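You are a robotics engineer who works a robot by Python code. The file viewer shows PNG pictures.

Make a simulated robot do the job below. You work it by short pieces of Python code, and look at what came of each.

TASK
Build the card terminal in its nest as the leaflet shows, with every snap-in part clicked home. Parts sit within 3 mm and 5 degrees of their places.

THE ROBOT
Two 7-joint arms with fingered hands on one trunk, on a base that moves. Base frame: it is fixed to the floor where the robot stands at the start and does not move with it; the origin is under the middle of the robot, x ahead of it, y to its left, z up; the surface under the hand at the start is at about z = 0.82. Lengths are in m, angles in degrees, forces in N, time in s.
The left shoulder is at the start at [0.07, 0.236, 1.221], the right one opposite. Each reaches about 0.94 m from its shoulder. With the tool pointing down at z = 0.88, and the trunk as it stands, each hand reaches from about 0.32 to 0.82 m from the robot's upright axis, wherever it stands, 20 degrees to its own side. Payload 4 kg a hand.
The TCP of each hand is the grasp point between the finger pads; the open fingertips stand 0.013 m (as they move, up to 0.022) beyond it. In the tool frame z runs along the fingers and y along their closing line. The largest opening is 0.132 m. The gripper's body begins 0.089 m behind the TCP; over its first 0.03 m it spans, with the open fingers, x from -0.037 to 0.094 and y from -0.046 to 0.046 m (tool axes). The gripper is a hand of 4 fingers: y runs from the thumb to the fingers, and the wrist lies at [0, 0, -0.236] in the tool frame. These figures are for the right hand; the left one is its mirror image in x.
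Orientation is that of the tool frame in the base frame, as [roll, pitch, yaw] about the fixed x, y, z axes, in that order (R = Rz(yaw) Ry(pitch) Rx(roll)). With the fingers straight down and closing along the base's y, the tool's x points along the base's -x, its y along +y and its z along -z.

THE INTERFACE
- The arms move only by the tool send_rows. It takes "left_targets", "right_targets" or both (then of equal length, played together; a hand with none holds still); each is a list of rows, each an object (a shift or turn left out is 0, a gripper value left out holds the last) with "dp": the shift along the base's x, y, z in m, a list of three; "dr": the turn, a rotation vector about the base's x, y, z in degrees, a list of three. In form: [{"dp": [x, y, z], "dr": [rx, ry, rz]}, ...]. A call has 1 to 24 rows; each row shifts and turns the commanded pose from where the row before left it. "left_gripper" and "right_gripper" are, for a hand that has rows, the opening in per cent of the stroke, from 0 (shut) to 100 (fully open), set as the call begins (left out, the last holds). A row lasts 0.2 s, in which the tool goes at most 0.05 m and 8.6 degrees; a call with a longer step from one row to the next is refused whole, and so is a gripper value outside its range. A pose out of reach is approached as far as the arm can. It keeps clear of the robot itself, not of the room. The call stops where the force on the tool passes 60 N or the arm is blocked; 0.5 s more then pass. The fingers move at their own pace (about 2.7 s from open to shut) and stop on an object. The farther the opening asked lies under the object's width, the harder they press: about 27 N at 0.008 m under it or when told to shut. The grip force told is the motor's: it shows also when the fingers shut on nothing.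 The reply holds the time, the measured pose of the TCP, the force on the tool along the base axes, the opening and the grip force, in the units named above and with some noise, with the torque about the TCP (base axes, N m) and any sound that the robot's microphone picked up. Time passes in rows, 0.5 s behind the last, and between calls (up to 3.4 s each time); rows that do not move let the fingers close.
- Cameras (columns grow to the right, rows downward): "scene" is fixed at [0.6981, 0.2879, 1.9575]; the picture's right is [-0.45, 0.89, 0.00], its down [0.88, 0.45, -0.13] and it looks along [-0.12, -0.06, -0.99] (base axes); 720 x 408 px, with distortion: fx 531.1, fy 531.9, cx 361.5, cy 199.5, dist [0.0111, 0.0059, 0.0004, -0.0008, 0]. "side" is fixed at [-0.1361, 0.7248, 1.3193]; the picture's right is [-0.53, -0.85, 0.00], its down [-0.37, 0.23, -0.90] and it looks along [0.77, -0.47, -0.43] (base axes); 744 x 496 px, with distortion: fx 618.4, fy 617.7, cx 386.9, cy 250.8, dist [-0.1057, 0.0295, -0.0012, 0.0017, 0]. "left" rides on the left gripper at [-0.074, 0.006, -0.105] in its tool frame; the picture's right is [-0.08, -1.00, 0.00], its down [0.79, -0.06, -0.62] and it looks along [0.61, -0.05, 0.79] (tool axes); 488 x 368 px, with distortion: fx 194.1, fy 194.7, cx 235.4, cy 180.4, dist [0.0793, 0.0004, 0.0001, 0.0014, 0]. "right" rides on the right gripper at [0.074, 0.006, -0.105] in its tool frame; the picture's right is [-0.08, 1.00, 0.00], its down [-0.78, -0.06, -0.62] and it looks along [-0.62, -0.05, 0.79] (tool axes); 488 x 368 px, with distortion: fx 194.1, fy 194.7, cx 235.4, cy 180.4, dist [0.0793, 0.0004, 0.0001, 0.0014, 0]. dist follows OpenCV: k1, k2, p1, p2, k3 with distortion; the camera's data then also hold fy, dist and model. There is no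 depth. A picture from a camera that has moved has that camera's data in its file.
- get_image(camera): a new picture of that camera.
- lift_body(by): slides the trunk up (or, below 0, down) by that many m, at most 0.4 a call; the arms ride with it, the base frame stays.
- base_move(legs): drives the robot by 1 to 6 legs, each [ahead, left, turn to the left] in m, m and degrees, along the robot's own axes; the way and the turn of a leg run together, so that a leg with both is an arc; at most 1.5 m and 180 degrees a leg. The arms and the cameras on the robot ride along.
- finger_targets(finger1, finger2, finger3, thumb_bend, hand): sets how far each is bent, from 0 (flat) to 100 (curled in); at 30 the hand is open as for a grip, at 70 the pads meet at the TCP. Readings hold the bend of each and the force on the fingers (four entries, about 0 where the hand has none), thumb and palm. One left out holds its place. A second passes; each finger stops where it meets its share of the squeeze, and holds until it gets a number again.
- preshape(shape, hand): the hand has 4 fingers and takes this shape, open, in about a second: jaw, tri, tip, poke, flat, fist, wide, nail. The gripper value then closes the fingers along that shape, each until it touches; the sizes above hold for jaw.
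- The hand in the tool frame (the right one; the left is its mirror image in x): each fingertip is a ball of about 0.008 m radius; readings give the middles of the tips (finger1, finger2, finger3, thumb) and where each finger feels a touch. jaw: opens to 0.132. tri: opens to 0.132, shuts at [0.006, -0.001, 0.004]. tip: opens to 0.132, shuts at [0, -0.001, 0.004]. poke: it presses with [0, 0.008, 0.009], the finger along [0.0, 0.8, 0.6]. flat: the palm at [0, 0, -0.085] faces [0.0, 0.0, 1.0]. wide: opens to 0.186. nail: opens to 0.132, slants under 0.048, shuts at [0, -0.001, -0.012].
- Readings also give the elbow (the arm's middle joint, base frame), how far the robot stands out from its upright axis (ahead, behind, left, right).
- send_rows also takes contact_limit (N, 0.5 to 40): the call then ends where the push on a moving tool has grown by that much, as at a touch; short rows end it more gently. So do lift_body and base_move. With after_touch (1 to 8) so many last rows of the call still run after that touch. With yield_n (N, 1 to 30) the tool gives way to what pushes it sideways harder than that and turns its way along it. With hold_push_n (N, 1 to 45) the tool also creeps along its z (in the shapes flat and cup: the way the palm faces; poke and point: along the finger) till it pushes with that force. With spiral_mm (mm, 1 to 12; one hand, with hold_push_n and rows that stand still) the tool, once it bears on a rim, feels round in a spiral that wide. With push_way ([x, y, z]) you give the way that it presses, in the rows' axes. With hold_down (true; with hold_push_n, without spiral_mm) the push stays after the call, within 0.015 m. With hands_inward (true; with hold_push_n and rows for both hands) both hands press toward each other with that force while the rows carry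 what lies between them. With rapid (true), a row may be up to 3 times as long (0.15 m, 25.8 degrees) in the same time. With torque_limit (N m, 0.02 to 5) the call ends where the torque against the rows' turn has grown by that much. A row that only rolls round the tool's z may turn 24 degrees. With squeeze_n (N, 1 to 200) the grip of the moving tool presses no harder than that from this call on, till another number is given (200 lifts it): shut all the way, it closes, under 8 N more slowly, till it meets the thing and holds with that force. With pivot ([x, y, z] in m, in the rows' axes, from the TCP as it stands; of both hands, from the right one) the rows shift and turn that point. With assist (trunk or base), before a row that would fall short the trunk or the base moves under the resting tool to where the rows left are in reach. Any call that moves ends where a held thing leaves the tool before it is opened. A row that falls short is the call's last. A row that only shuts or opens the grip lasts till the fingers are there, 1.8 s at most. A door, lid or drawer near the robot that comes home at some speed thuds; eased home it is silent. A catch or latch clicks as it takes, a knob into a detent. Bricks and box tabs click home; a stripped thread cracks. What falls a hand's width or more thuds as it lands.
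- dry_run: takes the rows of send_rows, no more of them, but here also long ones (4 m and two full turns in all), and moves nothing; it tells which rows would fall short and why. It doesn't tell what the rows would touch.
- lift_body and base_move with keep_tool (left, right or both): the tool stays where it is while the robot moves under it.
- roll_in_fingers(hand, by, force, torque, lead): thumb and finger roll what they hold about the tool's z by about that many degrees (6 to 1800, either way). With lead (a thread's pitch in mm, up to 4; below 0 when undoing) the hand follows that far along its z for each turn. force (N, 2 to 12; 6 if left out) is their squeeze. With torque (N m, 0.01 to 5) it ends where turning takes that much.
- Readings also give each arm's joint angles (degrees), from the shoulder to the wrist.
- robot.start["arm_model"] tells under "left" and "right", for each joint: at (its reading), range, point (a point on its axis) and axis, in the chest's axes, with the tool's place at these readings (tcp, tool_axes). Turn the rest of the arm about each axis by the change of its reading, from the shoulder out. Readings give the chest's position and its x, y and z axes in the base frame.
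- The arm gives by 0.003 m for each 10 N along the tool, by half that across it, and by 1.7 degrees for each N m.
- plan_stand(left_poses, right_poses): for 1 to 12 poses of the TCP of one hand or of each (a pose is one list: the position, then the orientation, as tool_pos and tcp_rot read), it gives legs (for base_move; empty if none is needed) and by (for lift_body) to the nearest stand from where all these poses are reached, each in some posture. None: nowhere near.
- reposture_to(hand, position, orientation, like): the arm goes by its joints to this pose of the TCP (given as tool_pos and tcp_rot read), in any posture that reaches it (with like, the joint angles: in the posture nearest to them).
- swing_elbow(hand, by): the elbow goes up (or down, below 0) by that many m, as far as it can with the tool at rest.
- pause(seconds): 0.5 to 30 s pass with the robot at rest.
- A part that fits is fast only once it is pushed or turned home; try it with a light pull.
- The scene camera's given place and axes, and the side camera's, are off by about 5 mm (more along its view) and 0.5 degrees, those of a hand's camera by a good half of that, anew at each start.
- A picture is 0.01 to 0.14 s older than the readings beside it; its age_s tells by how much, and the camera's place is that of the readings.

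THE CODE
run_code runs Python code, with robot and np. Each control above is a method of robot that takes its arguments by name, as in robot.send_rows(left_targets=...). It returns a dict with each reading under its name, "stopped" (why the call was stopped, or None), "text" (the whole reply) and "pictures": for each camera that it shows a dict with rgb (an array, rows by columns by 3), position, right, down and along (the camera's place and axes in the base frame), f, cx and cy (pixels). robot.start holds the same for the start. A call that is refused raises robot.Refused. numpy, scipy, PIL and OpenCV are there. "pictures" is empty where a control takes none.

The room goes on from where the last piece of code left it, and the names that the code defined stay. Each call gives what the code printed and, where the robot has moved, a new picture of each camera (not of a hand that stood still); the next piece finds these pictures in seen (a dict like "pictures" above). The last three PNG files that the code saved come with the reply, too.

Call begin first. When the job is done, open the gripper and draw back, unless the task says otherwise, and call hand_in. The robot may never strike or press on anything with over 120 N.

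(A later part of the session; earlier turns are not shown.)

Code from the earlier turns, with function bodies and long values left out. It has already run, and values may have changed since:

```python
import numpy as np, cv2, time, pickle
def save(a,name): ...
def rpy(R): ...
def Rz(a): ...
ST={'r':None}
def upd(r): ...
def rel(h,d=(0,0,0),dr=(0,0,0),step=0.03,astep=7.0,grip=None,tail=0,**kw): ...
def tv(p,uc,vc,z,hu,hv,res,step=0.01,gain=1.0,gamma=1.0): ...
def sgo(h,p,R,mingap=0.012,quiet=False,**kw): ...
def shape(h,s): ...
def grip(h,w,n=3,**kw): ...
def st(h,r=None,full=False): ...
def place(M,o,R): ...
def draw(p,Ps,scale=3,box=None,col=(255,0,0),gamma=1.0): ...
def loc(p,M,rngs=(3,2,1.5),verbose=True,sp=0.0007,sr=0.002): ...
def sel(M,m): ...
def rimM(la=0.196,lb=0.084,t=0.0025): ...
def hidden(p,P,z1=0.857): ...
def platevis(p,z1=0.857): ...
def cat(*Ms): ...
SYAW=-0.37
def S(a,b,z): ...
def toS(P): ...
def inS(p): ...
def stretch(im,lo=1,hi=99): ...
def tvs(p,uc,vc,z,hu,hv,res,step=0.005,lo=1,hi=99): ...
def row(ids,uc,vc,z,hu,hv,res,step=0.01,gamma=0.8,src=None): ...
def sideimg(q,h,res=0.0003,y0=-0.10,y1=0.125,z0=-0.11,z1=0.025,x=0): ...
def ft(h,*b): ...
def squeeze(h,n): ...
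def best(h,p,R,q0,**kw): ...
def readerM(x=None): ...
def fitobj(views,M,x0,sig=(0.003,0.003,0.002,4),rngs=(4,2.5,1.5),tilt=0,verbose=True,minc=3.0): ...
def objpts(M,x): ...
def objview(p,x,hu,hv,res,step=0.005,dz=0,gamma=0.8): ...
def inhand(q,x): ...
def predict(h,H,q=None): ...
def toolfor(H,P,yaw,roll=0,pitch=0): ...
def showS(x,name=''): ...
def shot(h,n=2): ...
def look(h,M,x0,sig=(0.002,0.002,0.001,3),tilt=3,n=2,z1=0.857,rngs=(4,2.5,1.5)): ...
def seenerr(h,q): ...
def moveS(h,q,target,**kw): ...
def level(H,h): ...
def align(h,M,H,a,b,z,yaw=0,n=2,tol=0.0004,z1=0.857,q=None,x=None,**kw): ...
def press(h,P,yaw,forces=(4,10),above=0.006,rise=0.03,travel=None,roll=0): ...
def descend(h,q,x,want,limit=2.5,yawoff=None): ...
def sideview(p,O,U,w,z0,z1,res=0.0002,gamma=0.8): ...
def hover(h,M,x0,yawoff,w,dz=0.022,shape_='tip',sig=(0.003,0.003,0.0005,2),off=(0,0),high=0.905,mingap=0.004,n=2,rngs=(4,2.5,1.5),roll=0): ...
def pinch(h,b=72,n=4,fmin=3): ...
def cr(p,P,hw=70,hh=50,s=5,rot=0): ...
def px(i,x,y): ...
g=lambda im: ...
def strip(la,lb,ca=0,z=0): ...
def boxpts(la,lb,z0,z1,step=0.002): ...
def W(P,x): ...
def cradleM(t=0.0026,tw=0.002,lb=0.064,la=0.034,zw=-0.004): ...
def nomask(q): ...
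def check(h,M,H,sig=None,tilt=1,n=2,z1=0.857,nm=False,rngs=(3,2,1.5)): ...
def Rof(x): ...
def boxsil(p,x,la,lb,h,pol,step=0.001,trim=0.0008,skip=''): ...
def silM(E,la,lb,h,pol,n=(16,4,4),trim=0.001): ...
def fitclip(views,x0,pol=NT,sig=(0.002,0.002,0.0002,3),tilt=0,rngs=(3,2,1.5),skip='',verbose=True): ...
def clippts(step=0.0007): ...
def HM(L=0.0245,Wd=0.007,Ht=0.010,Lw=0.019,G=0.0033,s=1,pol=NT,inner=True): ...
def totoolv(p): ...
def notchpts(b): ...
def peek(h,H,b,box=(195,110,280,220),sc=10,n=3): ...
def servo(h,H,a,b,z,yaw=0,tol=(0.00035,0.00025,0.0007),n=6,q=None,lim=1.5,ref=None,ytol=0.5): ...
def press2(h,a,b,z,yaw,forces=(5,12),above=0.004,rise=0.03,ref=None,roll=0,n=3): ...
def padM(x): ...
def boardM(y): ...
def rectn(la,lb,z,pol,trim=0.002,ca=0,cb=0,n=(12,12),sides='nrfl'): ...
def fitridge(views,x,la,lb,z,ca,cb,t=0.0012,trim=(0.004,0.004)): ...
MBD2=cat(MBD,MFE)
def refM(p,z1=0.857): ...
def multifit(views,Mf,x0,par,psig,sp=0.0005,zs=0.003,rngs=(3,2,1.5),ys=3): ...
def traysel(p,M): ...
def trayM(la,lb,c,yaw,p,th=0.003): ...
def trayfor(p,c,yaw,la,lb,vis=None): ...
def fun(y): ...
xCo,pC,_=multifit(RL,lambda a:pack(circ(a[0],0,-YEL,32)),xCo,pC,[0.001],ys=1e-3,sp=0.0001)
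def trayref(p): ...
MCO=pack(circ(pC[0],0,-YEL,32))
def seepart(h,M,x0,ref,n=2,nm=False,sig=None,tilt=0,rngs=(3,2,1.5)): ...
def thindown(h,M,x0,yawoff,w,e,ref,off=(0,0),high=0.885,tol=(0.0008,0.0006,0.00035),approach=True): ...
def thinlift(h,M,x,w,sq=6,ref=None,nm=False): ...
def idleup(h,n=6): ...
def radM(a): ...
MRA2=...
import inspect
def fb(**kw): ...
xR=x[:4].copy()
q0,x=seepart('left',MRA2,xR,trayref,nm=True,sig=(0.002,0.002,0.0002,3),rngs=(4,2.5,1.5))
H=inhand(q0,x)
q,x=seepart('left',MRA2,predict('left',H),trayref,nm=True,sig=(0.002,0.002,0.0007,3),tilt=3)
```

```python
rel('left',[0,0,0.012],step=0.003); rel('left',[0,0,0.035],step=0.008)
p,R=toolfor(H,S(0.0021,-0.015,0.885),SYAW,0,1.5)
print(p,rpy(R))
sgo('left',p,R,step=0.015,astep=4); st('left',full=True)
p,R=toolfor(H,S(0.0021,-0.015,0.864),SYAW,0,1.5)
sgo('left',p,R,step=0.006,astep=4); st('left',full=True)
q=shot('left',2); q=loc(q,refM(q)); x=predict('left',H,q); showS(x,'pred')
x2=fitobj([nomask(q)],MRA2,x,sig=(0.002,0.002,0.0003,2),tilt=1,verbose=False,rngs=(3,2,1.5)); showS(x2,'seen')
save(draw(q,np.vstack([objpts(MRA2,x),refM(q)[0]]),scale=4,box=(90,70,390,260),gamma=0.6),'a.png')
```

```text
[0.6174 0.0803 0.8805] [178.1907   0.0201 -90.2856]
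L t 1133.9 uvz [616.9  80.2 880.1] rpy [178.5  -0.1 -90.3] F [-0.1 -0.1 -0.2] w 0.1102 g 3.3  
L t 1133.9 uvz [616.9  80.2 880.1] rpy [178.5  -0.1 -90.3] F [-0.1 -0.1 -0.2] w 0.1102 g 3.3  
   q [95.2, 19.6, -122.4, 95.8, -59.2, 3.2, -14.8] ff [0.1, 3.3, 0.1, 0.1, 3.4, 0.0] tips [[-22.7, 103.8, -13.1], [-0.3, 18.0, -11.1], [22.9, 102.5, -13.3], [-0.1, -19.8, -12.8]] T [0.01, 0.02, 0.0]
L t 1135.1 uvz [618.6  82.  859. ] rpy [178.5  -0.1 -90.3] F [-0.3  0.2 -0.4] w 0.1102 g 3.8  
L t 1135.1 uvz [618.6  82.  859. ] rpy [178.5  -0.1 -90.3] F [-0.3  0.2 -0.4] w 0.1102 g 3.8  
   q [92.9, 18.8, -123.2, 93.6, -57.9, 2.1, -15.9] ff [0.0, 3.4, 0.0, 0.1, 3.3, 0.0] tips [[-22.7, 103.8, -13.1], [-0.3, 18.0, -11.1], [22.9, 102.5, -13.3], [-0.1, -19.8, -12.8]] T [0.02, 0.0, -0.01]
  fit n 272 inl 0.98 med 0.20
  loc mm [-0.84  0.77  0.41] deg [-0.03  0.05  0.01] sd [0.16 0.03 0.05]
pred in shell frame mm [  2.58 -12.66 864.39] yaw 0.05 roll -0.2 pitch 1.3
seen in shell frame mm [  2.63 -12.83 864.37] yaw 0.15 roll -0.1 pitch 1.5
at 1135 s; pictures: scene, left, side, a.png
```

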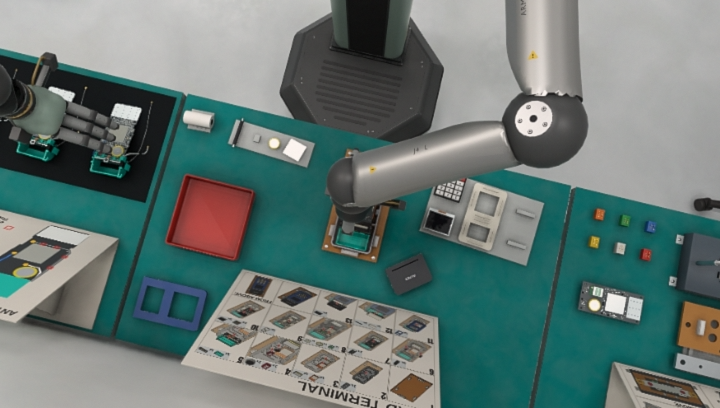

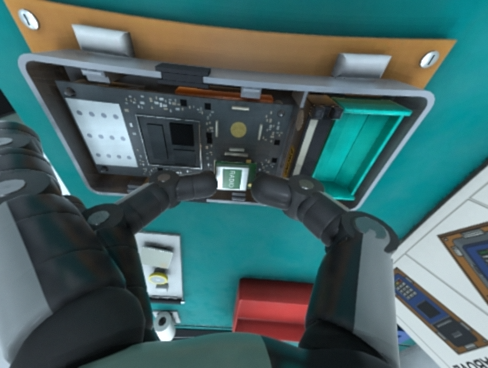

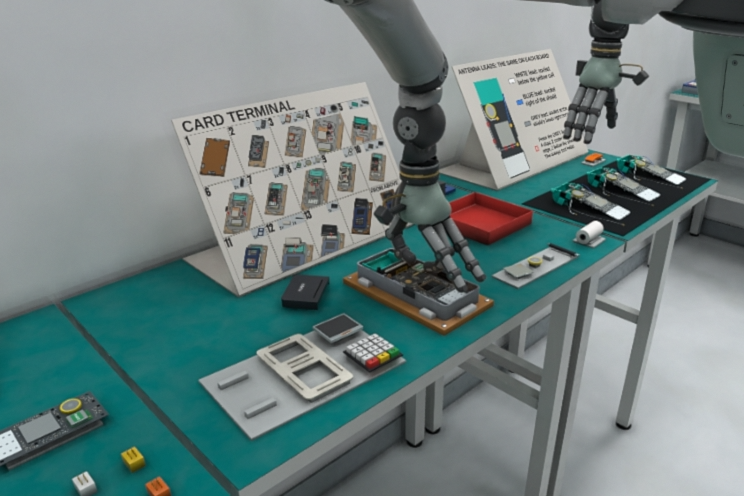

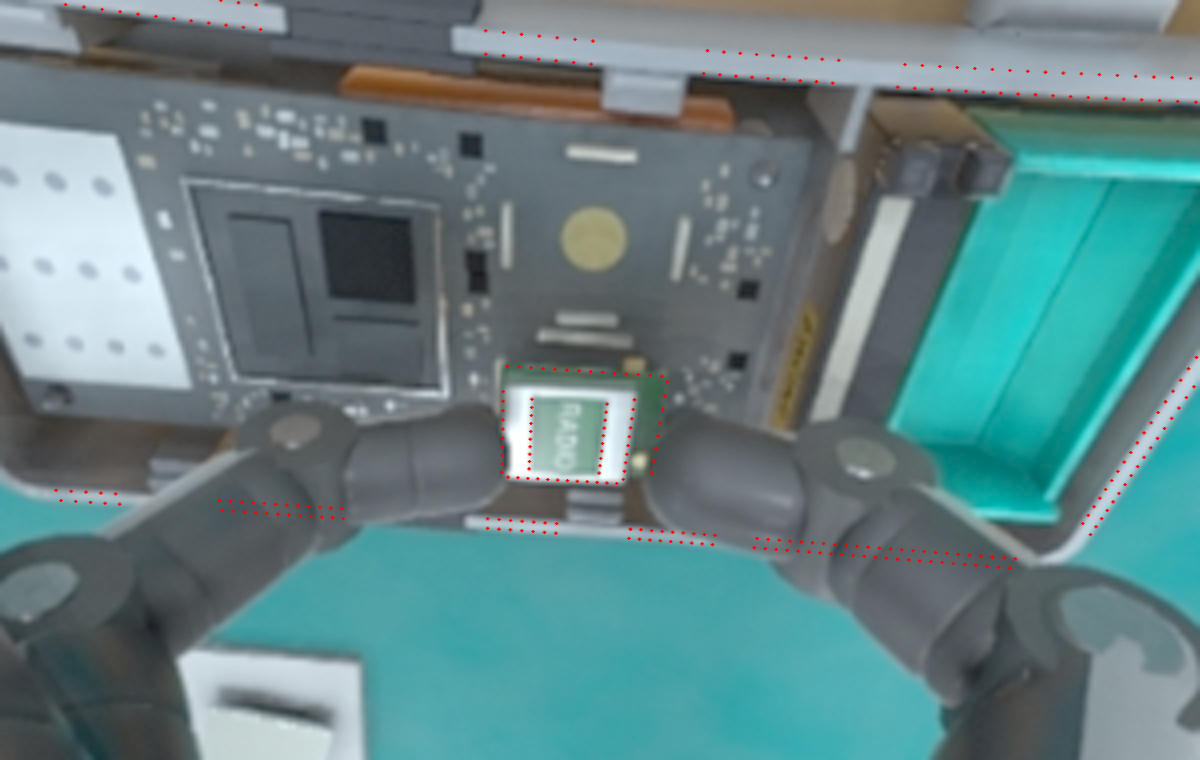

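```python
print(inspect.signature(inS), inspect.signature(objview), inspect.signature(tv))
print(MBD2[0].min(0)*1000,MBD2[0].max(0)*1000,len(MBD2[0]))
xb=fitobj([q],MBD2,np.r_[S(-0.030,0,0.8473),SYAW],sig=(0.002,0.002,0.0003,1),verbose=True); showS(xb,'board')
ribs=[]
for a0,a1,b0,b1 in [(-8.9,17.1,-25,-5)]:
    for t in np.linspace(0,1,20):
        ribs+=[S((a0+t*(a1-a0))/1e3,b0/1e3,0.8493),S((a0+t*(a1-a0))/1e3,b1/1e3,0.8493),S(a0/1e3,(b0+t*(b1-b0))/1e3,0.8493),S(a1/1e3,(b0+t*(b1-b0))/1e3,0.8493)]
for t in np.linspace(0,2*np.pi,40): ribs.append(S(0.0041+0.012*np.cos(t),0.013+0.012*np.sin(t),0.8493))
save(draw(q,np.vstack([objpts(MBD2,xb),np.array(ribs)]),scale=7,box=(120,85,310,205),gamma=0.6),'a.png')
```

```text
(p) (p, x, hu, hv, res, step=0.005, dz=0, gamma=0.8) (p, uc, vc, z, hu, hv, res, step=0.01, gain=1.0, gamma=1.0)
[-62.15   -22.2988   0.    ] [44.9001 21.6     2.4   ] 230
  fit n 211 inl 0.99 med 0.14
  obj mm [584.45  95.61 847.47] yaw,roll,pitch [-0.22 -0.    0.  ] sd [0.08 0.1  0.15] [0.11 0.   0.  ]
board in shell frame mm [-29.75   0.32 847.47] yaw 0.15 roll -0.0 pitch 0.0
at 1135 s; pictures: a.png
```

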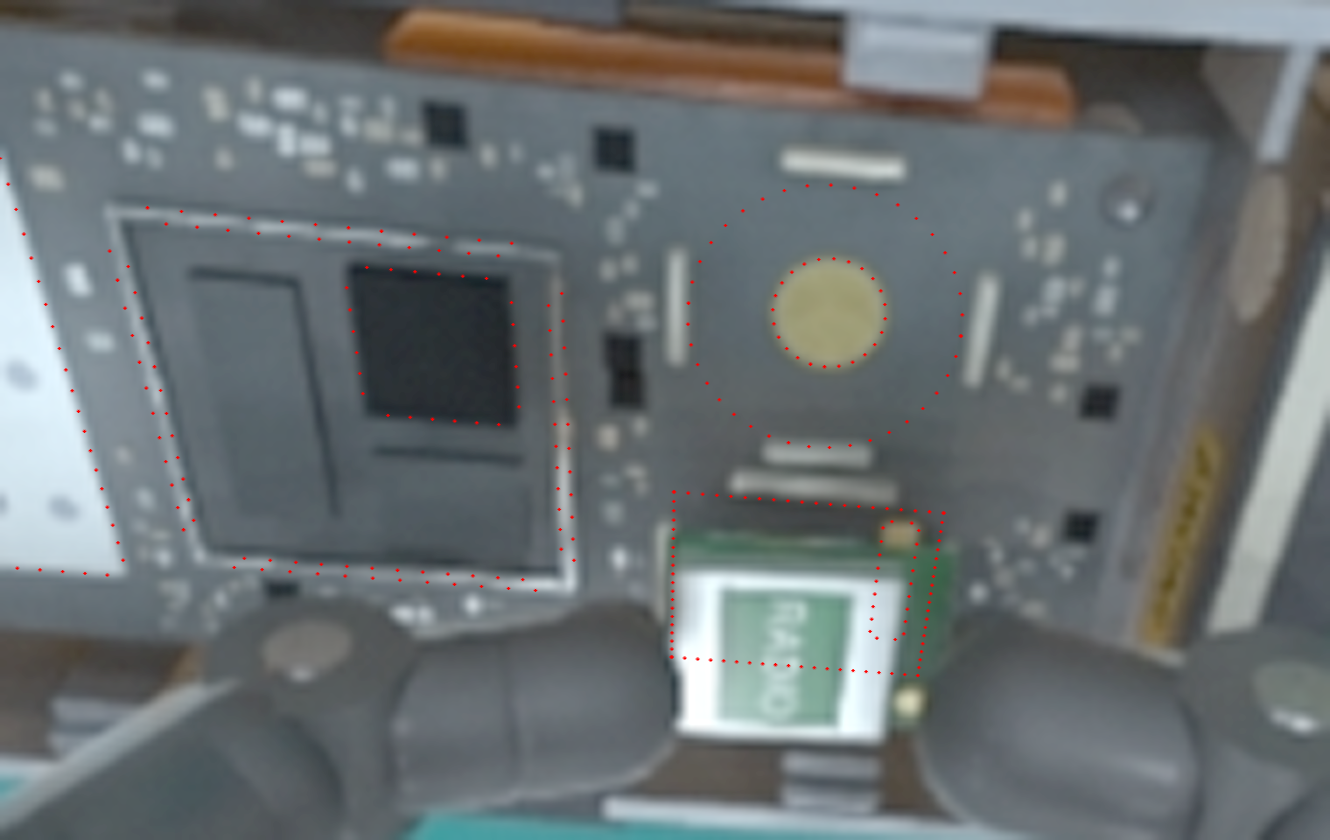

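```python
MBDref=sel(MBD2,~((MBD2[0][:,0]>0.02)&(MBD2[0][:,1]<0)))
def refB(q): return cat(refM(q),place(MBDref,S(-0.0298,0.0001,0.8473),Rz(SYAW)))
q,x=servo('left',H,0.0022,-0.0149,0.8585,ref=refB,lim=1.2)
st('left',full=True)
x2=fitobj([nomask(q)],MRA2,x,sig=(0.002,0.002,0.0003,2),tilt=1,verbose=False,rngs=(3,2,1.5)); showS(x2,'seen')
save(draw(q,np.vstack([objpts(MRA2,x),np.array(ribs)]),scale=7,box=(130,105,320,225),gamma=0.6),'a.png')
```

```text
err mm [0.36 2.22 5.87] dyaw -0.06 read-seen [ 0.7 -0.6 -0.8]
  err mm [ 0.22  0.34 -0.4 ] dyaw -0.07 read-seen [ 1.5 -0.8 -0.8]
  err mm [-0.2   0.01 -0.12] dyaw -0.07 read-seen [ 1.4 -0.8 -0.7]
L t 1137.0 uvz [618.7  79.6 853.1] rpy [177.9  -0.2 -90.4] F [-0.   0.8  0.1] w 0.1102 g 3.3  
   q [92.1, 18.2, -123.2, 92.4, -57.6, 2.6, -16.4] ff [0.0, 3.3, 0.1, 0.0, 3.3, 0.0] tips [[-22.7, 103.8, -13.1], [-0.3, 18.0, -11.1], [22.9, 102.5, -13.3], [-0.1, -19.8, -12.8]] T [-0.02, 0.01, -0.01]
seen in shell frame mm [  2.05 -15.03 858.37] yaw -0.04 roll -0.3 pitch 2.0
at 1137 s; pictures: scene, left, side, a.png
```

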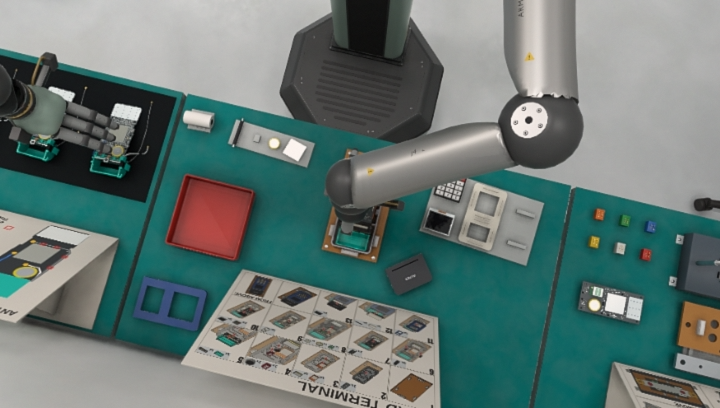

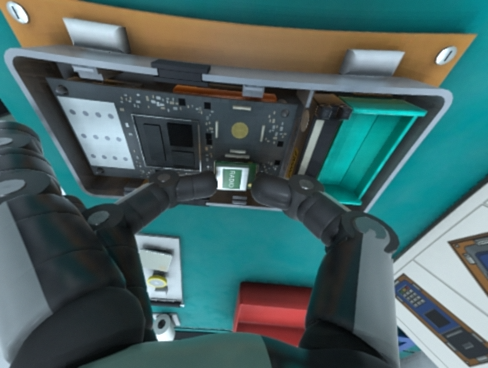

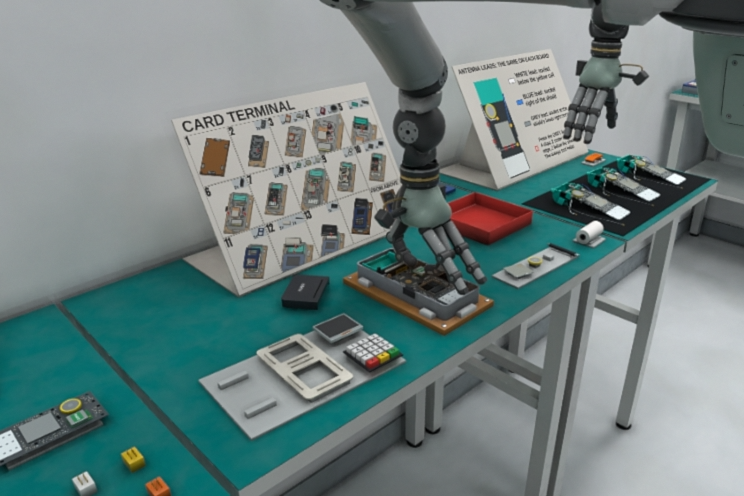

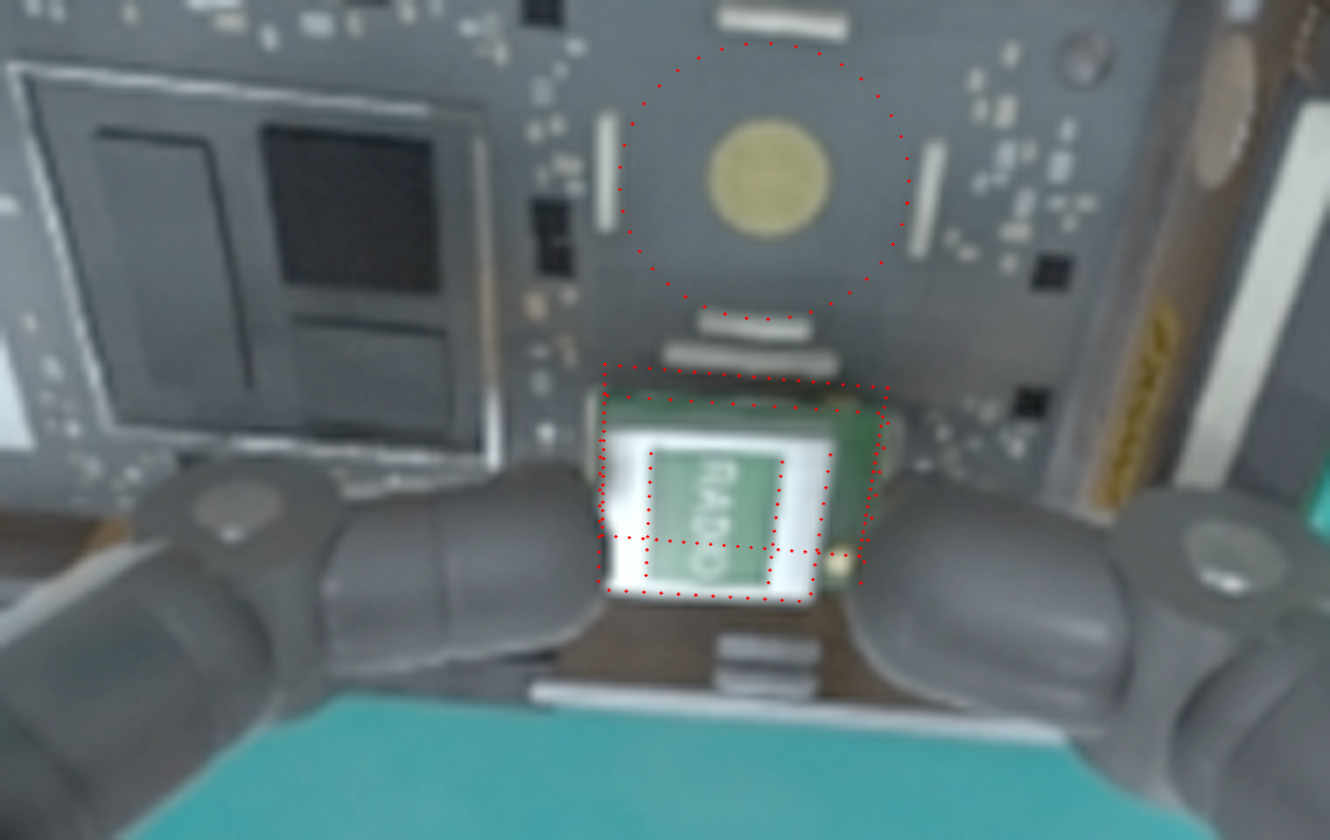

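```python
q,x=servo('left',H,0.0022,-0.0149,0.8555,ref=refB,lim=1.2,q=q,n=3)
st('left',full=True); print(ST['r'].get('left_touch'))
x2=fitobj([nomask(q)],MRA2,x,sig=(0.002,0.002,0.0003,2),tilt=1,verbose=False,rngs=(3,2,1.5)); showS(x2,'seen')
save(draw(q,np.vstack([objpts(MRA2,x),np.array(ribs)]),scale=7,box=(130,105,320,225),gamma=0.6),'a.png')
```

```text
err mm [-0.2   0.01  2.88] dyaw -0.07 read-seen [ 1.4 -0.8 -0.7]
  err mm [-0.67 -0.07  0.06] dyaw -0.08 read-seen [ 0.7 -1.2 -0.5]
  err mm [ 0.25 -0.06  0.32] dyaw -0.07 read-seen [ 0.1 -1.3 -0.4]
L t 1138.1 uvz [617.9  79.1 850.9] rpy [177.9  -0.2 -90.3] F [-0.  -0.2  0.1] w 0.1102 g 3.7  
   q [91.8, 18.1, -123.3, 92.0, -57.5, 2.5, -16.6] ff [0.0, 3.4, 0.0, 0.0, 3.3, 0.0] tips [[-22.7, 103.8, -13.1], [-0.3, 18.0, -11.1], [22.9, 102.5, -13.3], [-0.1, -19.8, -12.8]] T [0.02, -0.01, 0.01]
[None, [-0.0006, 0.013, -0.0037], None, [-0.0003, -0.0126, -0.0029]]
seen in shell frame mm [  2.53 -15.13 855.81] yaw -0.20 roll -0.2 pitch 1.8
at 1138 s; pictures: scene, side, a.png
```

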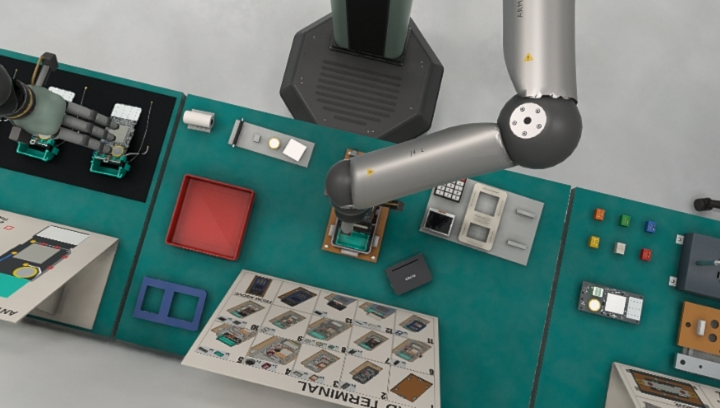

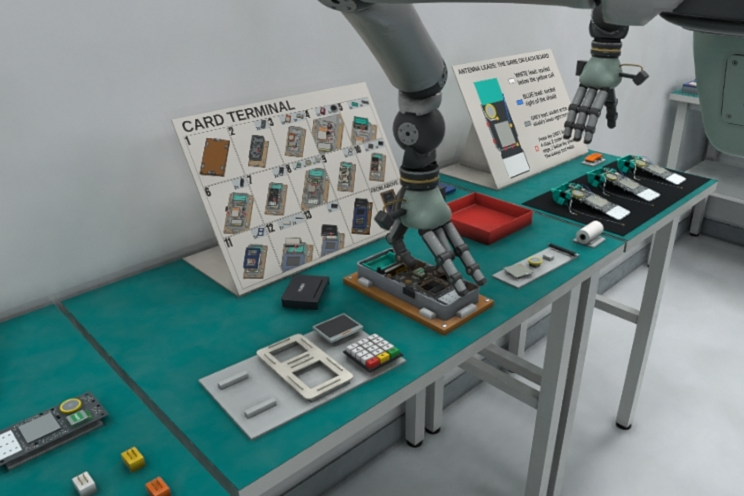

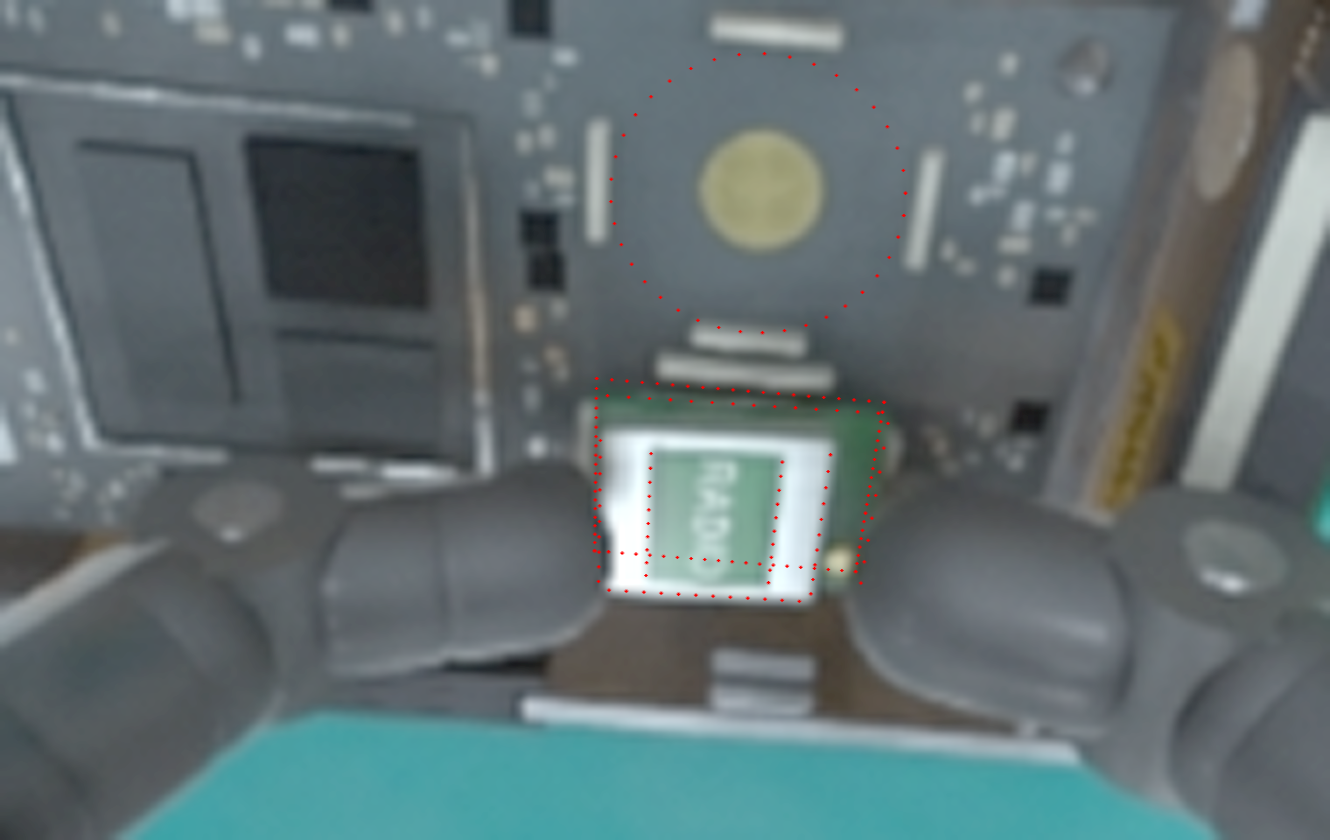

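```python
r=rel('left',[-0.0001,0.0001,-0.0036],step=0.0006,contact_limit=1.3,tail=1); st('left',full=True); print(r.get('left_touch'))
q=shot('left',2); q=loc(q,refB(q),verbose=False); x=predict('left',H,q); showS(x,'pred')
x2=fitobj([nomask(q)],MRA2,x,sig=(0.002,0.002,0.0003,2),tilt=1,verbose=False,rngs=(3,2,1.5)); showS(x2,'seen')
save(draw(q,np.vstack([objpts(MRA2,x),np.array(ribs)]),scale=7,box=(130,105,320,225),gamma=0.6),'a.png')
```

```text
L t 1139.9 uvz [618.9  79.8 847.7] rpy [177.9  -0.2 -90.3] F [ 0.3 -0.4 -0.3] w 0.1102 g 3.2  
   q [91.4, 18.0, -123.5, 91.7, -57.2, 2.2, -16.7] ff [0.0, 3.2, 0.0, 0.0, 3.4, 0.1] tips [[-22.7, 103.8, -13.1], [-0.3, 18.0, -11.1], [22.9, 102.5, -13.3], [-0.1, -19.8, -12.8]] T [0.0, 0.02, 0.02]
[None, [0.0002, 0.0132, -0.0041], None, [0.0002, -0.0126, -0.0036]]
pred in shell frame mm [  2.24 -14.76 852.32] yaw 0.07 roll -0.3 pitch 1.8
seen in shell frame mm [  2.29 -14.76 852.35] yaw -0.34 roll -0.5 pitch 1.9
at 1140 s; pictures: scene, left, side, a.png
```

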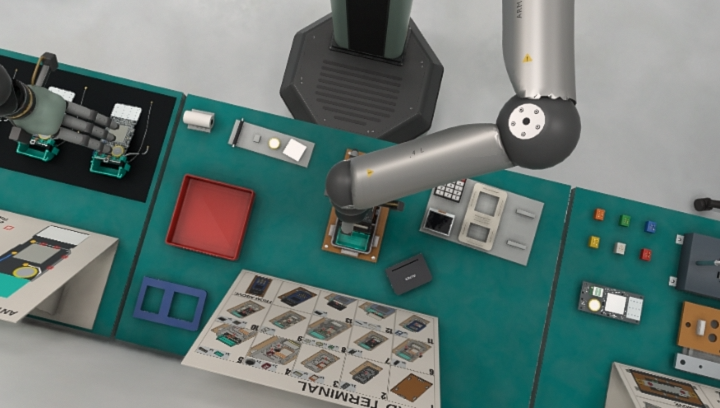

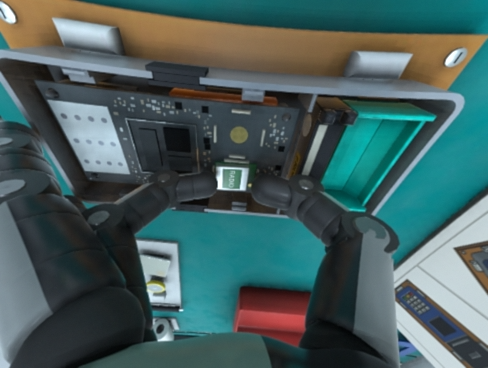

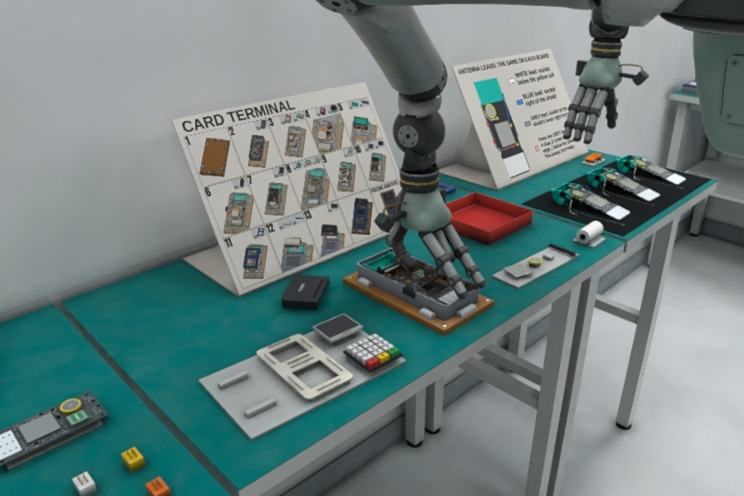

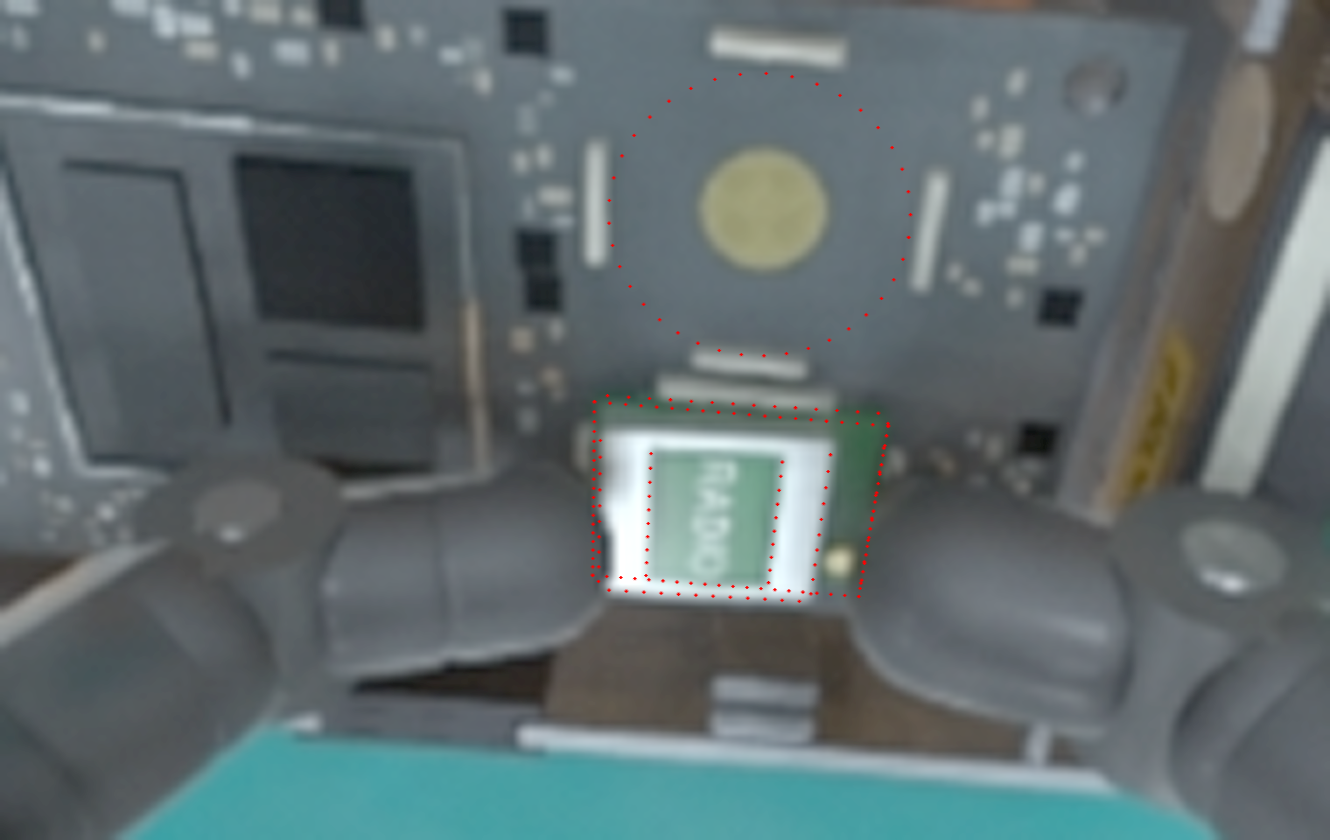

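```python
r=rel('left',[0,0,-0.002],step=0.0005,contact_limit=1.2,tail=1); st('left',full=True); print(r.get('left_touch'))
q=shot('left',2); q=loc(q,refB(q),verbose=False); x=predict('left',H,q); showS(x,'pred')
grip('left',0.026,n=4); st('left',full=True)
rel('left',[0,0,0.008],step=0.002); st('left')
q,x=look('left',MRA2,np.r_[S(0.0022,-0.015,0.8518),SYAW],sig=(0.002,0.002,0.0007,3))
save(draw(q,np.vstack([objpts(MRA2,x),np.array(ribs)]),scale=7,box=(130,95,320,215),gamma=0.6),'a.png')
```

```text
L t 1141.0 uvz [619.3  79.5 847.4] rpy [177.9  -0.2 -90.3] F [-0.1 -0.7  0.1] w 0.1102 g 3.3 STOP: stopped in row 3 (left hand): the force on the tool changed by as much as was asked; the comman 
   q [91.3, 17.9, -123.5, 91.5, -57.2, 2.3, -16.8] ff [0.0, 3.4, 0.0, 0.0, 3.3, 0.0] tips [[-22.7, 103.8, -13.1], [-0.3, 18.0, -11.1], [22.9, 102.5, -13.3], [-0.1, -19.8, -12.8]] T [0.01, -0.04, 0.04]
[None, [0.0006, 0.0129, -0.0043], None, [-0.0009, -0.0135, -0.0029]]
pred in shell frame mm [  2.72 -15.04 852.1 ] yaw 0.07 roll -0.3 pitch 1.8
L t 1142.6 uvz [619.1  79.5 847.7] rpy [177.9  -0.2 -90.4] F [-0.5  0.6  0.7] w 0.0253 g 0.1  
   q [91.4, 17.9, -123.4, 91.5, -57.3, 2.4, -16.8] ff [0.1, 0.0, 0.5, 0.0, 0.2, 0.0] tips [[-22.5, 103.0, -12.0], [-0.3, 22.0, -10.7], [22.8, 102.0, -11.6], [0.2, -22.5, -12.2]] T [-0.03, 0.05, 0.01]
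L t 1143.7 uvz [618.7  79.9 855.8] rpy [178.1  -0.1 -90.3] F [ 0.5 -0.4  0.1] w 0.0256 g 0.0  
part in shell frame mm [  2.52 -14.99 851.65] yaw -0.06 roll 0.7 pitch -1.7
   tcp (seen) [  4.2  -14.58 856.  ] read [  4.58 -15.15 855.8 ]
at 1144 s; pictures: scene, left, side, a.png
```

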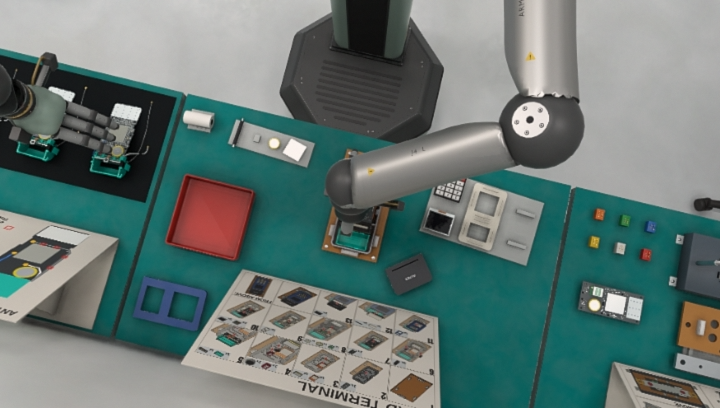

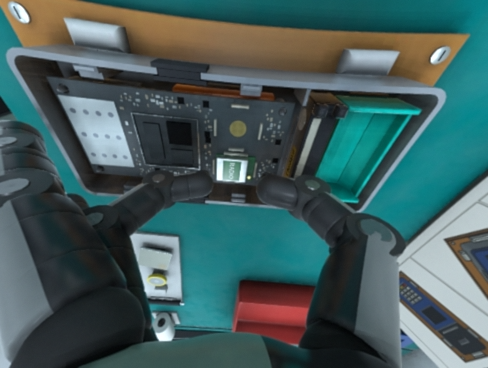

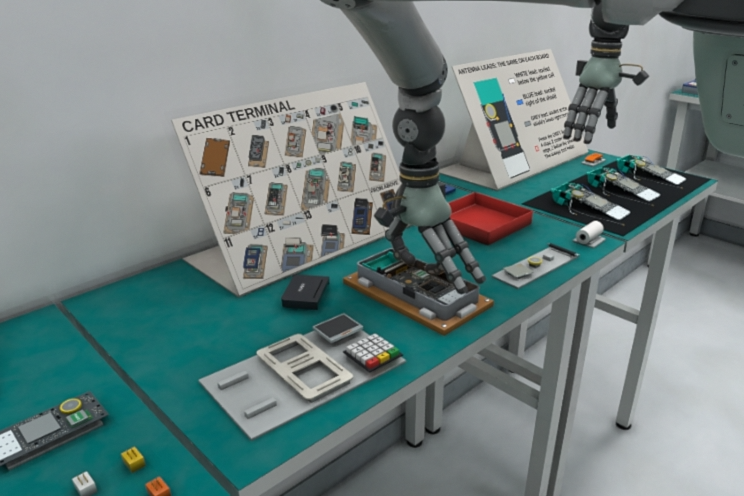

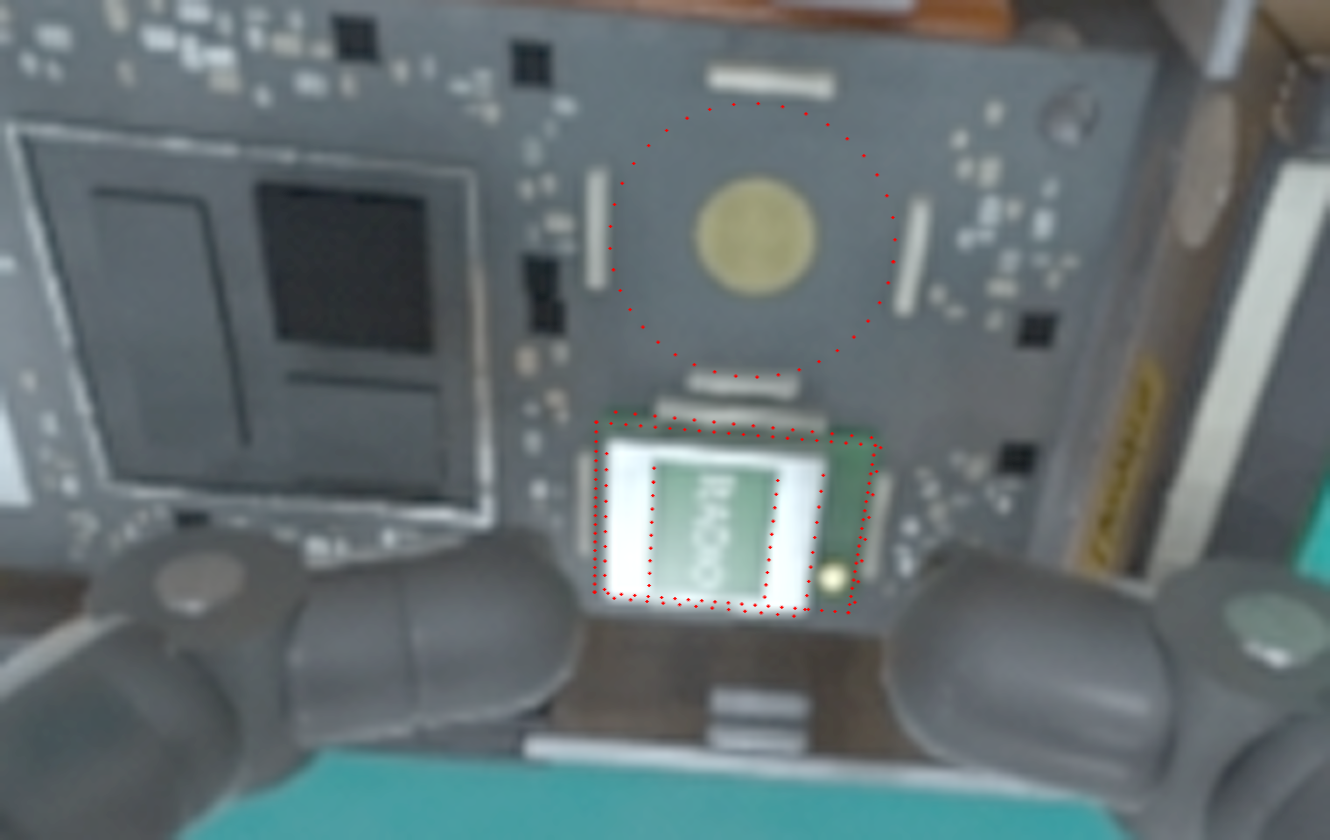

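```python
rel('left',[0,0,0.045],step=0.01); shape('left','poke'); upd(robot.pause(seconds=1.5)); st('left',full=True)
hd=press2('left',0.0035,-0.015,0.8517,-90,forces=(6,12,18),ref=refB)
q,x=look('left',MRA2,np.r_[S(0.0022,-0.015,0.8518),SYAW],sig=(0.002,0.002,0.0007,3))
save(draw(q,np.vstack([objpts(MRA2,x),np.array(ribs)]),scale=7,box=(130,65,320,185),gamma=0.6),'a.png')
```

```text
L t 1148.3 uvz [619.   78.7 900.4] rpy [177.9  -0.2 -90.1] F [-0.1 -1.2 -0.4] w 0.0002 g 0.1  
   q [96.6, 20.2, -120.4, 96.5, -61.6, 4.9, -14.7] ff [0.0, 0.0, 0.1, 0.0, 0.0, 0.0] tips [[-23.3, 10.2, -33.6], [0.3, 11.6, -32.3], [23.7, 11.5, -32.4], [0.3, -0.4, 3.7]] T [0.0, 0.02, -0.02]
  over, err [ 0.2 -2.6 -0.3]
L t 1153.8 uvz [619.6  79.1 865.3] rpy [-179.6    0.2  -90.2] F [0.1 1.1 3.9] w 0.0002 g 0.1 STOP: stopped in row 10 (left hand): the force on the tool changed by as much as was asked; the comma ['heard: snap']
   thumb low point (seen) [  4.3 -15.2 851.6] touch [None, None, None, [0.0011, 0.0032, 0.0132]] heard ['heard: snap']
part in shell frame mm [  2.51 -15.18 851.83] yaw -0.11 roll -0.2 pitch -1.2
   tcp (seen) [  3.33 -15.04 895.17] read [  4.72 -17.65 894.3 ]
at 1155 s; pictures: scene, left, side, a.png
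```

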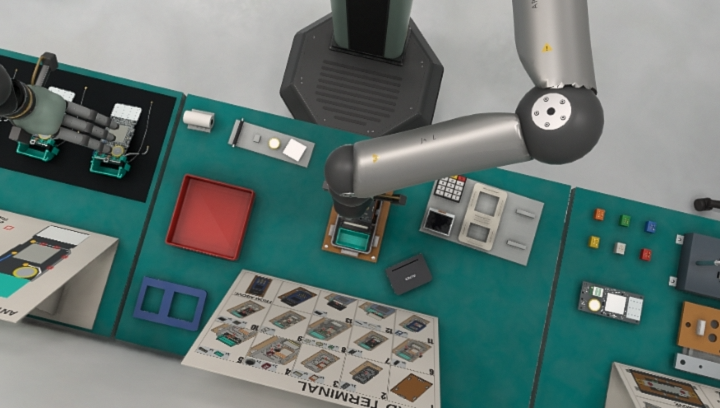

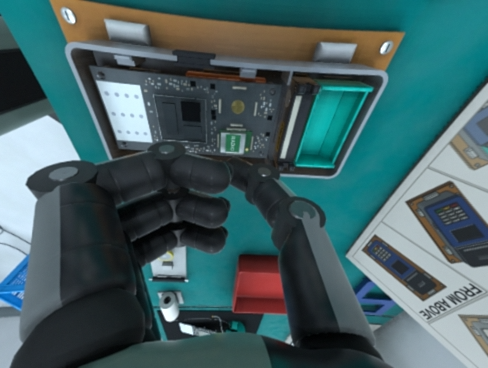

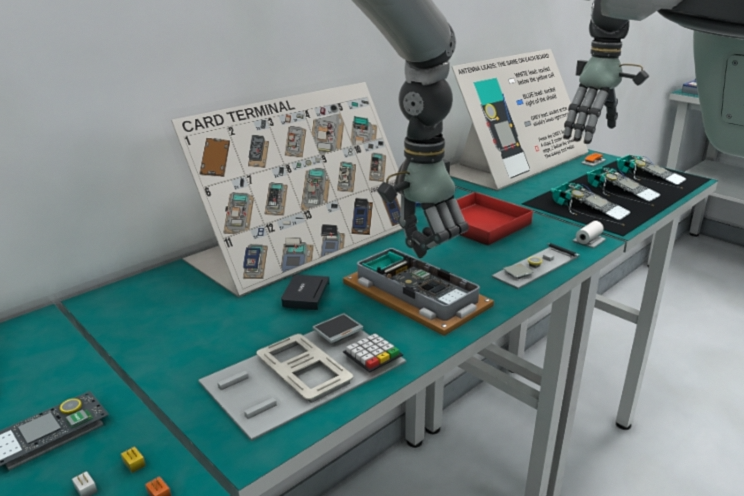

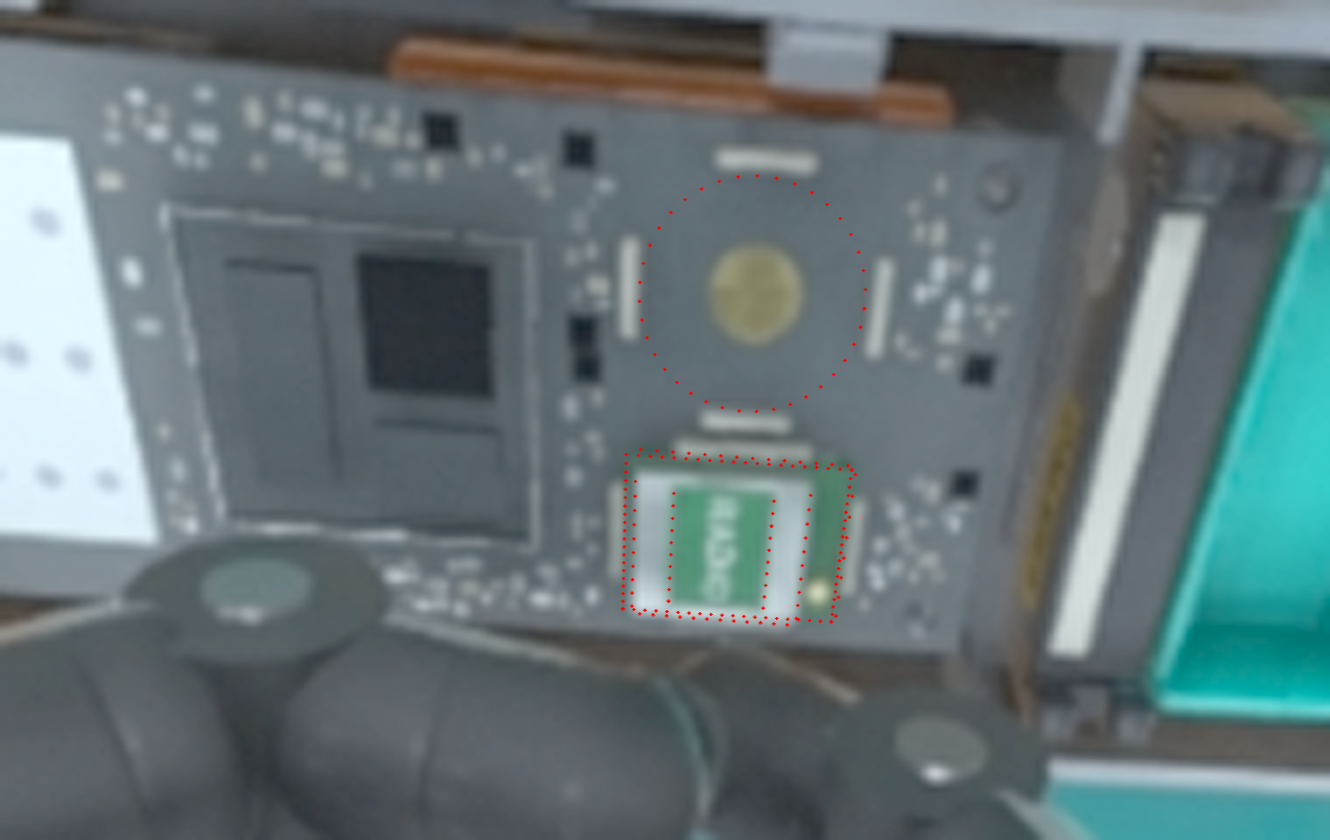

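```python
print(xCo,MCO[0].min(0),MCO[0].max(0),len(MCO[0]))
xCo=np.r_[xCo[:3],0.0]
q,x=thindown('left',MCO,xCo,-90,0.030,0.0015,trayref,off=(0,0))
st('left',full=True)
save(draw(q,objpts(MCO,x),scale=7,box=(150,115,320,235),gamma=0.8),'a.png')
```

```text
[ 0.529  -0.1184  0.8355 -0.    ] [-0.0099 -0.0099  0.    ] [0.0099 0.0099 0.    ] 32
   part [ 529.2  -117.95  835.54] yaw -0.00 in tool [0.4  0.62 1.4 ] read-seen [-0.1 -0.2  0.3]
   part [ 529.19 -117.97  835.54] yaw -0.00 in tool [-0.21 -1.46 -5.7 ] read-seen [-0.7 -0.3 -0.5]
   part [ 529.29 -118.11  835.54] yaw -0.00 in tool [ 0.13  0.15 -4.33] read-seen [-1.8 -0.5  0.4]
   part [ 529.2  -118.18  835.54] yaw -0.00 in tool [-0.2  -0.87 -5.19] read-seen [ 0.3 -2.  -0.1]
   part [ 529.18 -118.17  835.54] yaw -0.00 in tool [ 0.4  -0.58 -3.84] read-seen [-1.5 -1.2  0.7]
   part [ 529.1  -118.01  835.54] yaw -0.00 in tool [ 0.21 -0.17 -5.23] read-seen [ 0.2  0.7 -0.1]
L t 1166.5 uvz [ 527.8 -119.1  831. ] rpy [179.9  -0.2 -89.7] F [-1.  -0.2 -0.1] w 0.032 g 0.1  
   q [84.3, -8.5, -117.5, 84.5, -62.6, -3.3, 4.0] ff [0.1, 0.1, 0.1, 0.0, 0.0, 0.0] tips [[-23.4, 102.8, -11.9], [-0.5, 22.9, -10.3], [23.6, 101.6, -10.9], [-0.2, -24.8, -12.0]] T [-0.04, 0.01, 0.02]
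at 1167 s; pictures: scene, left, side, a.png
```

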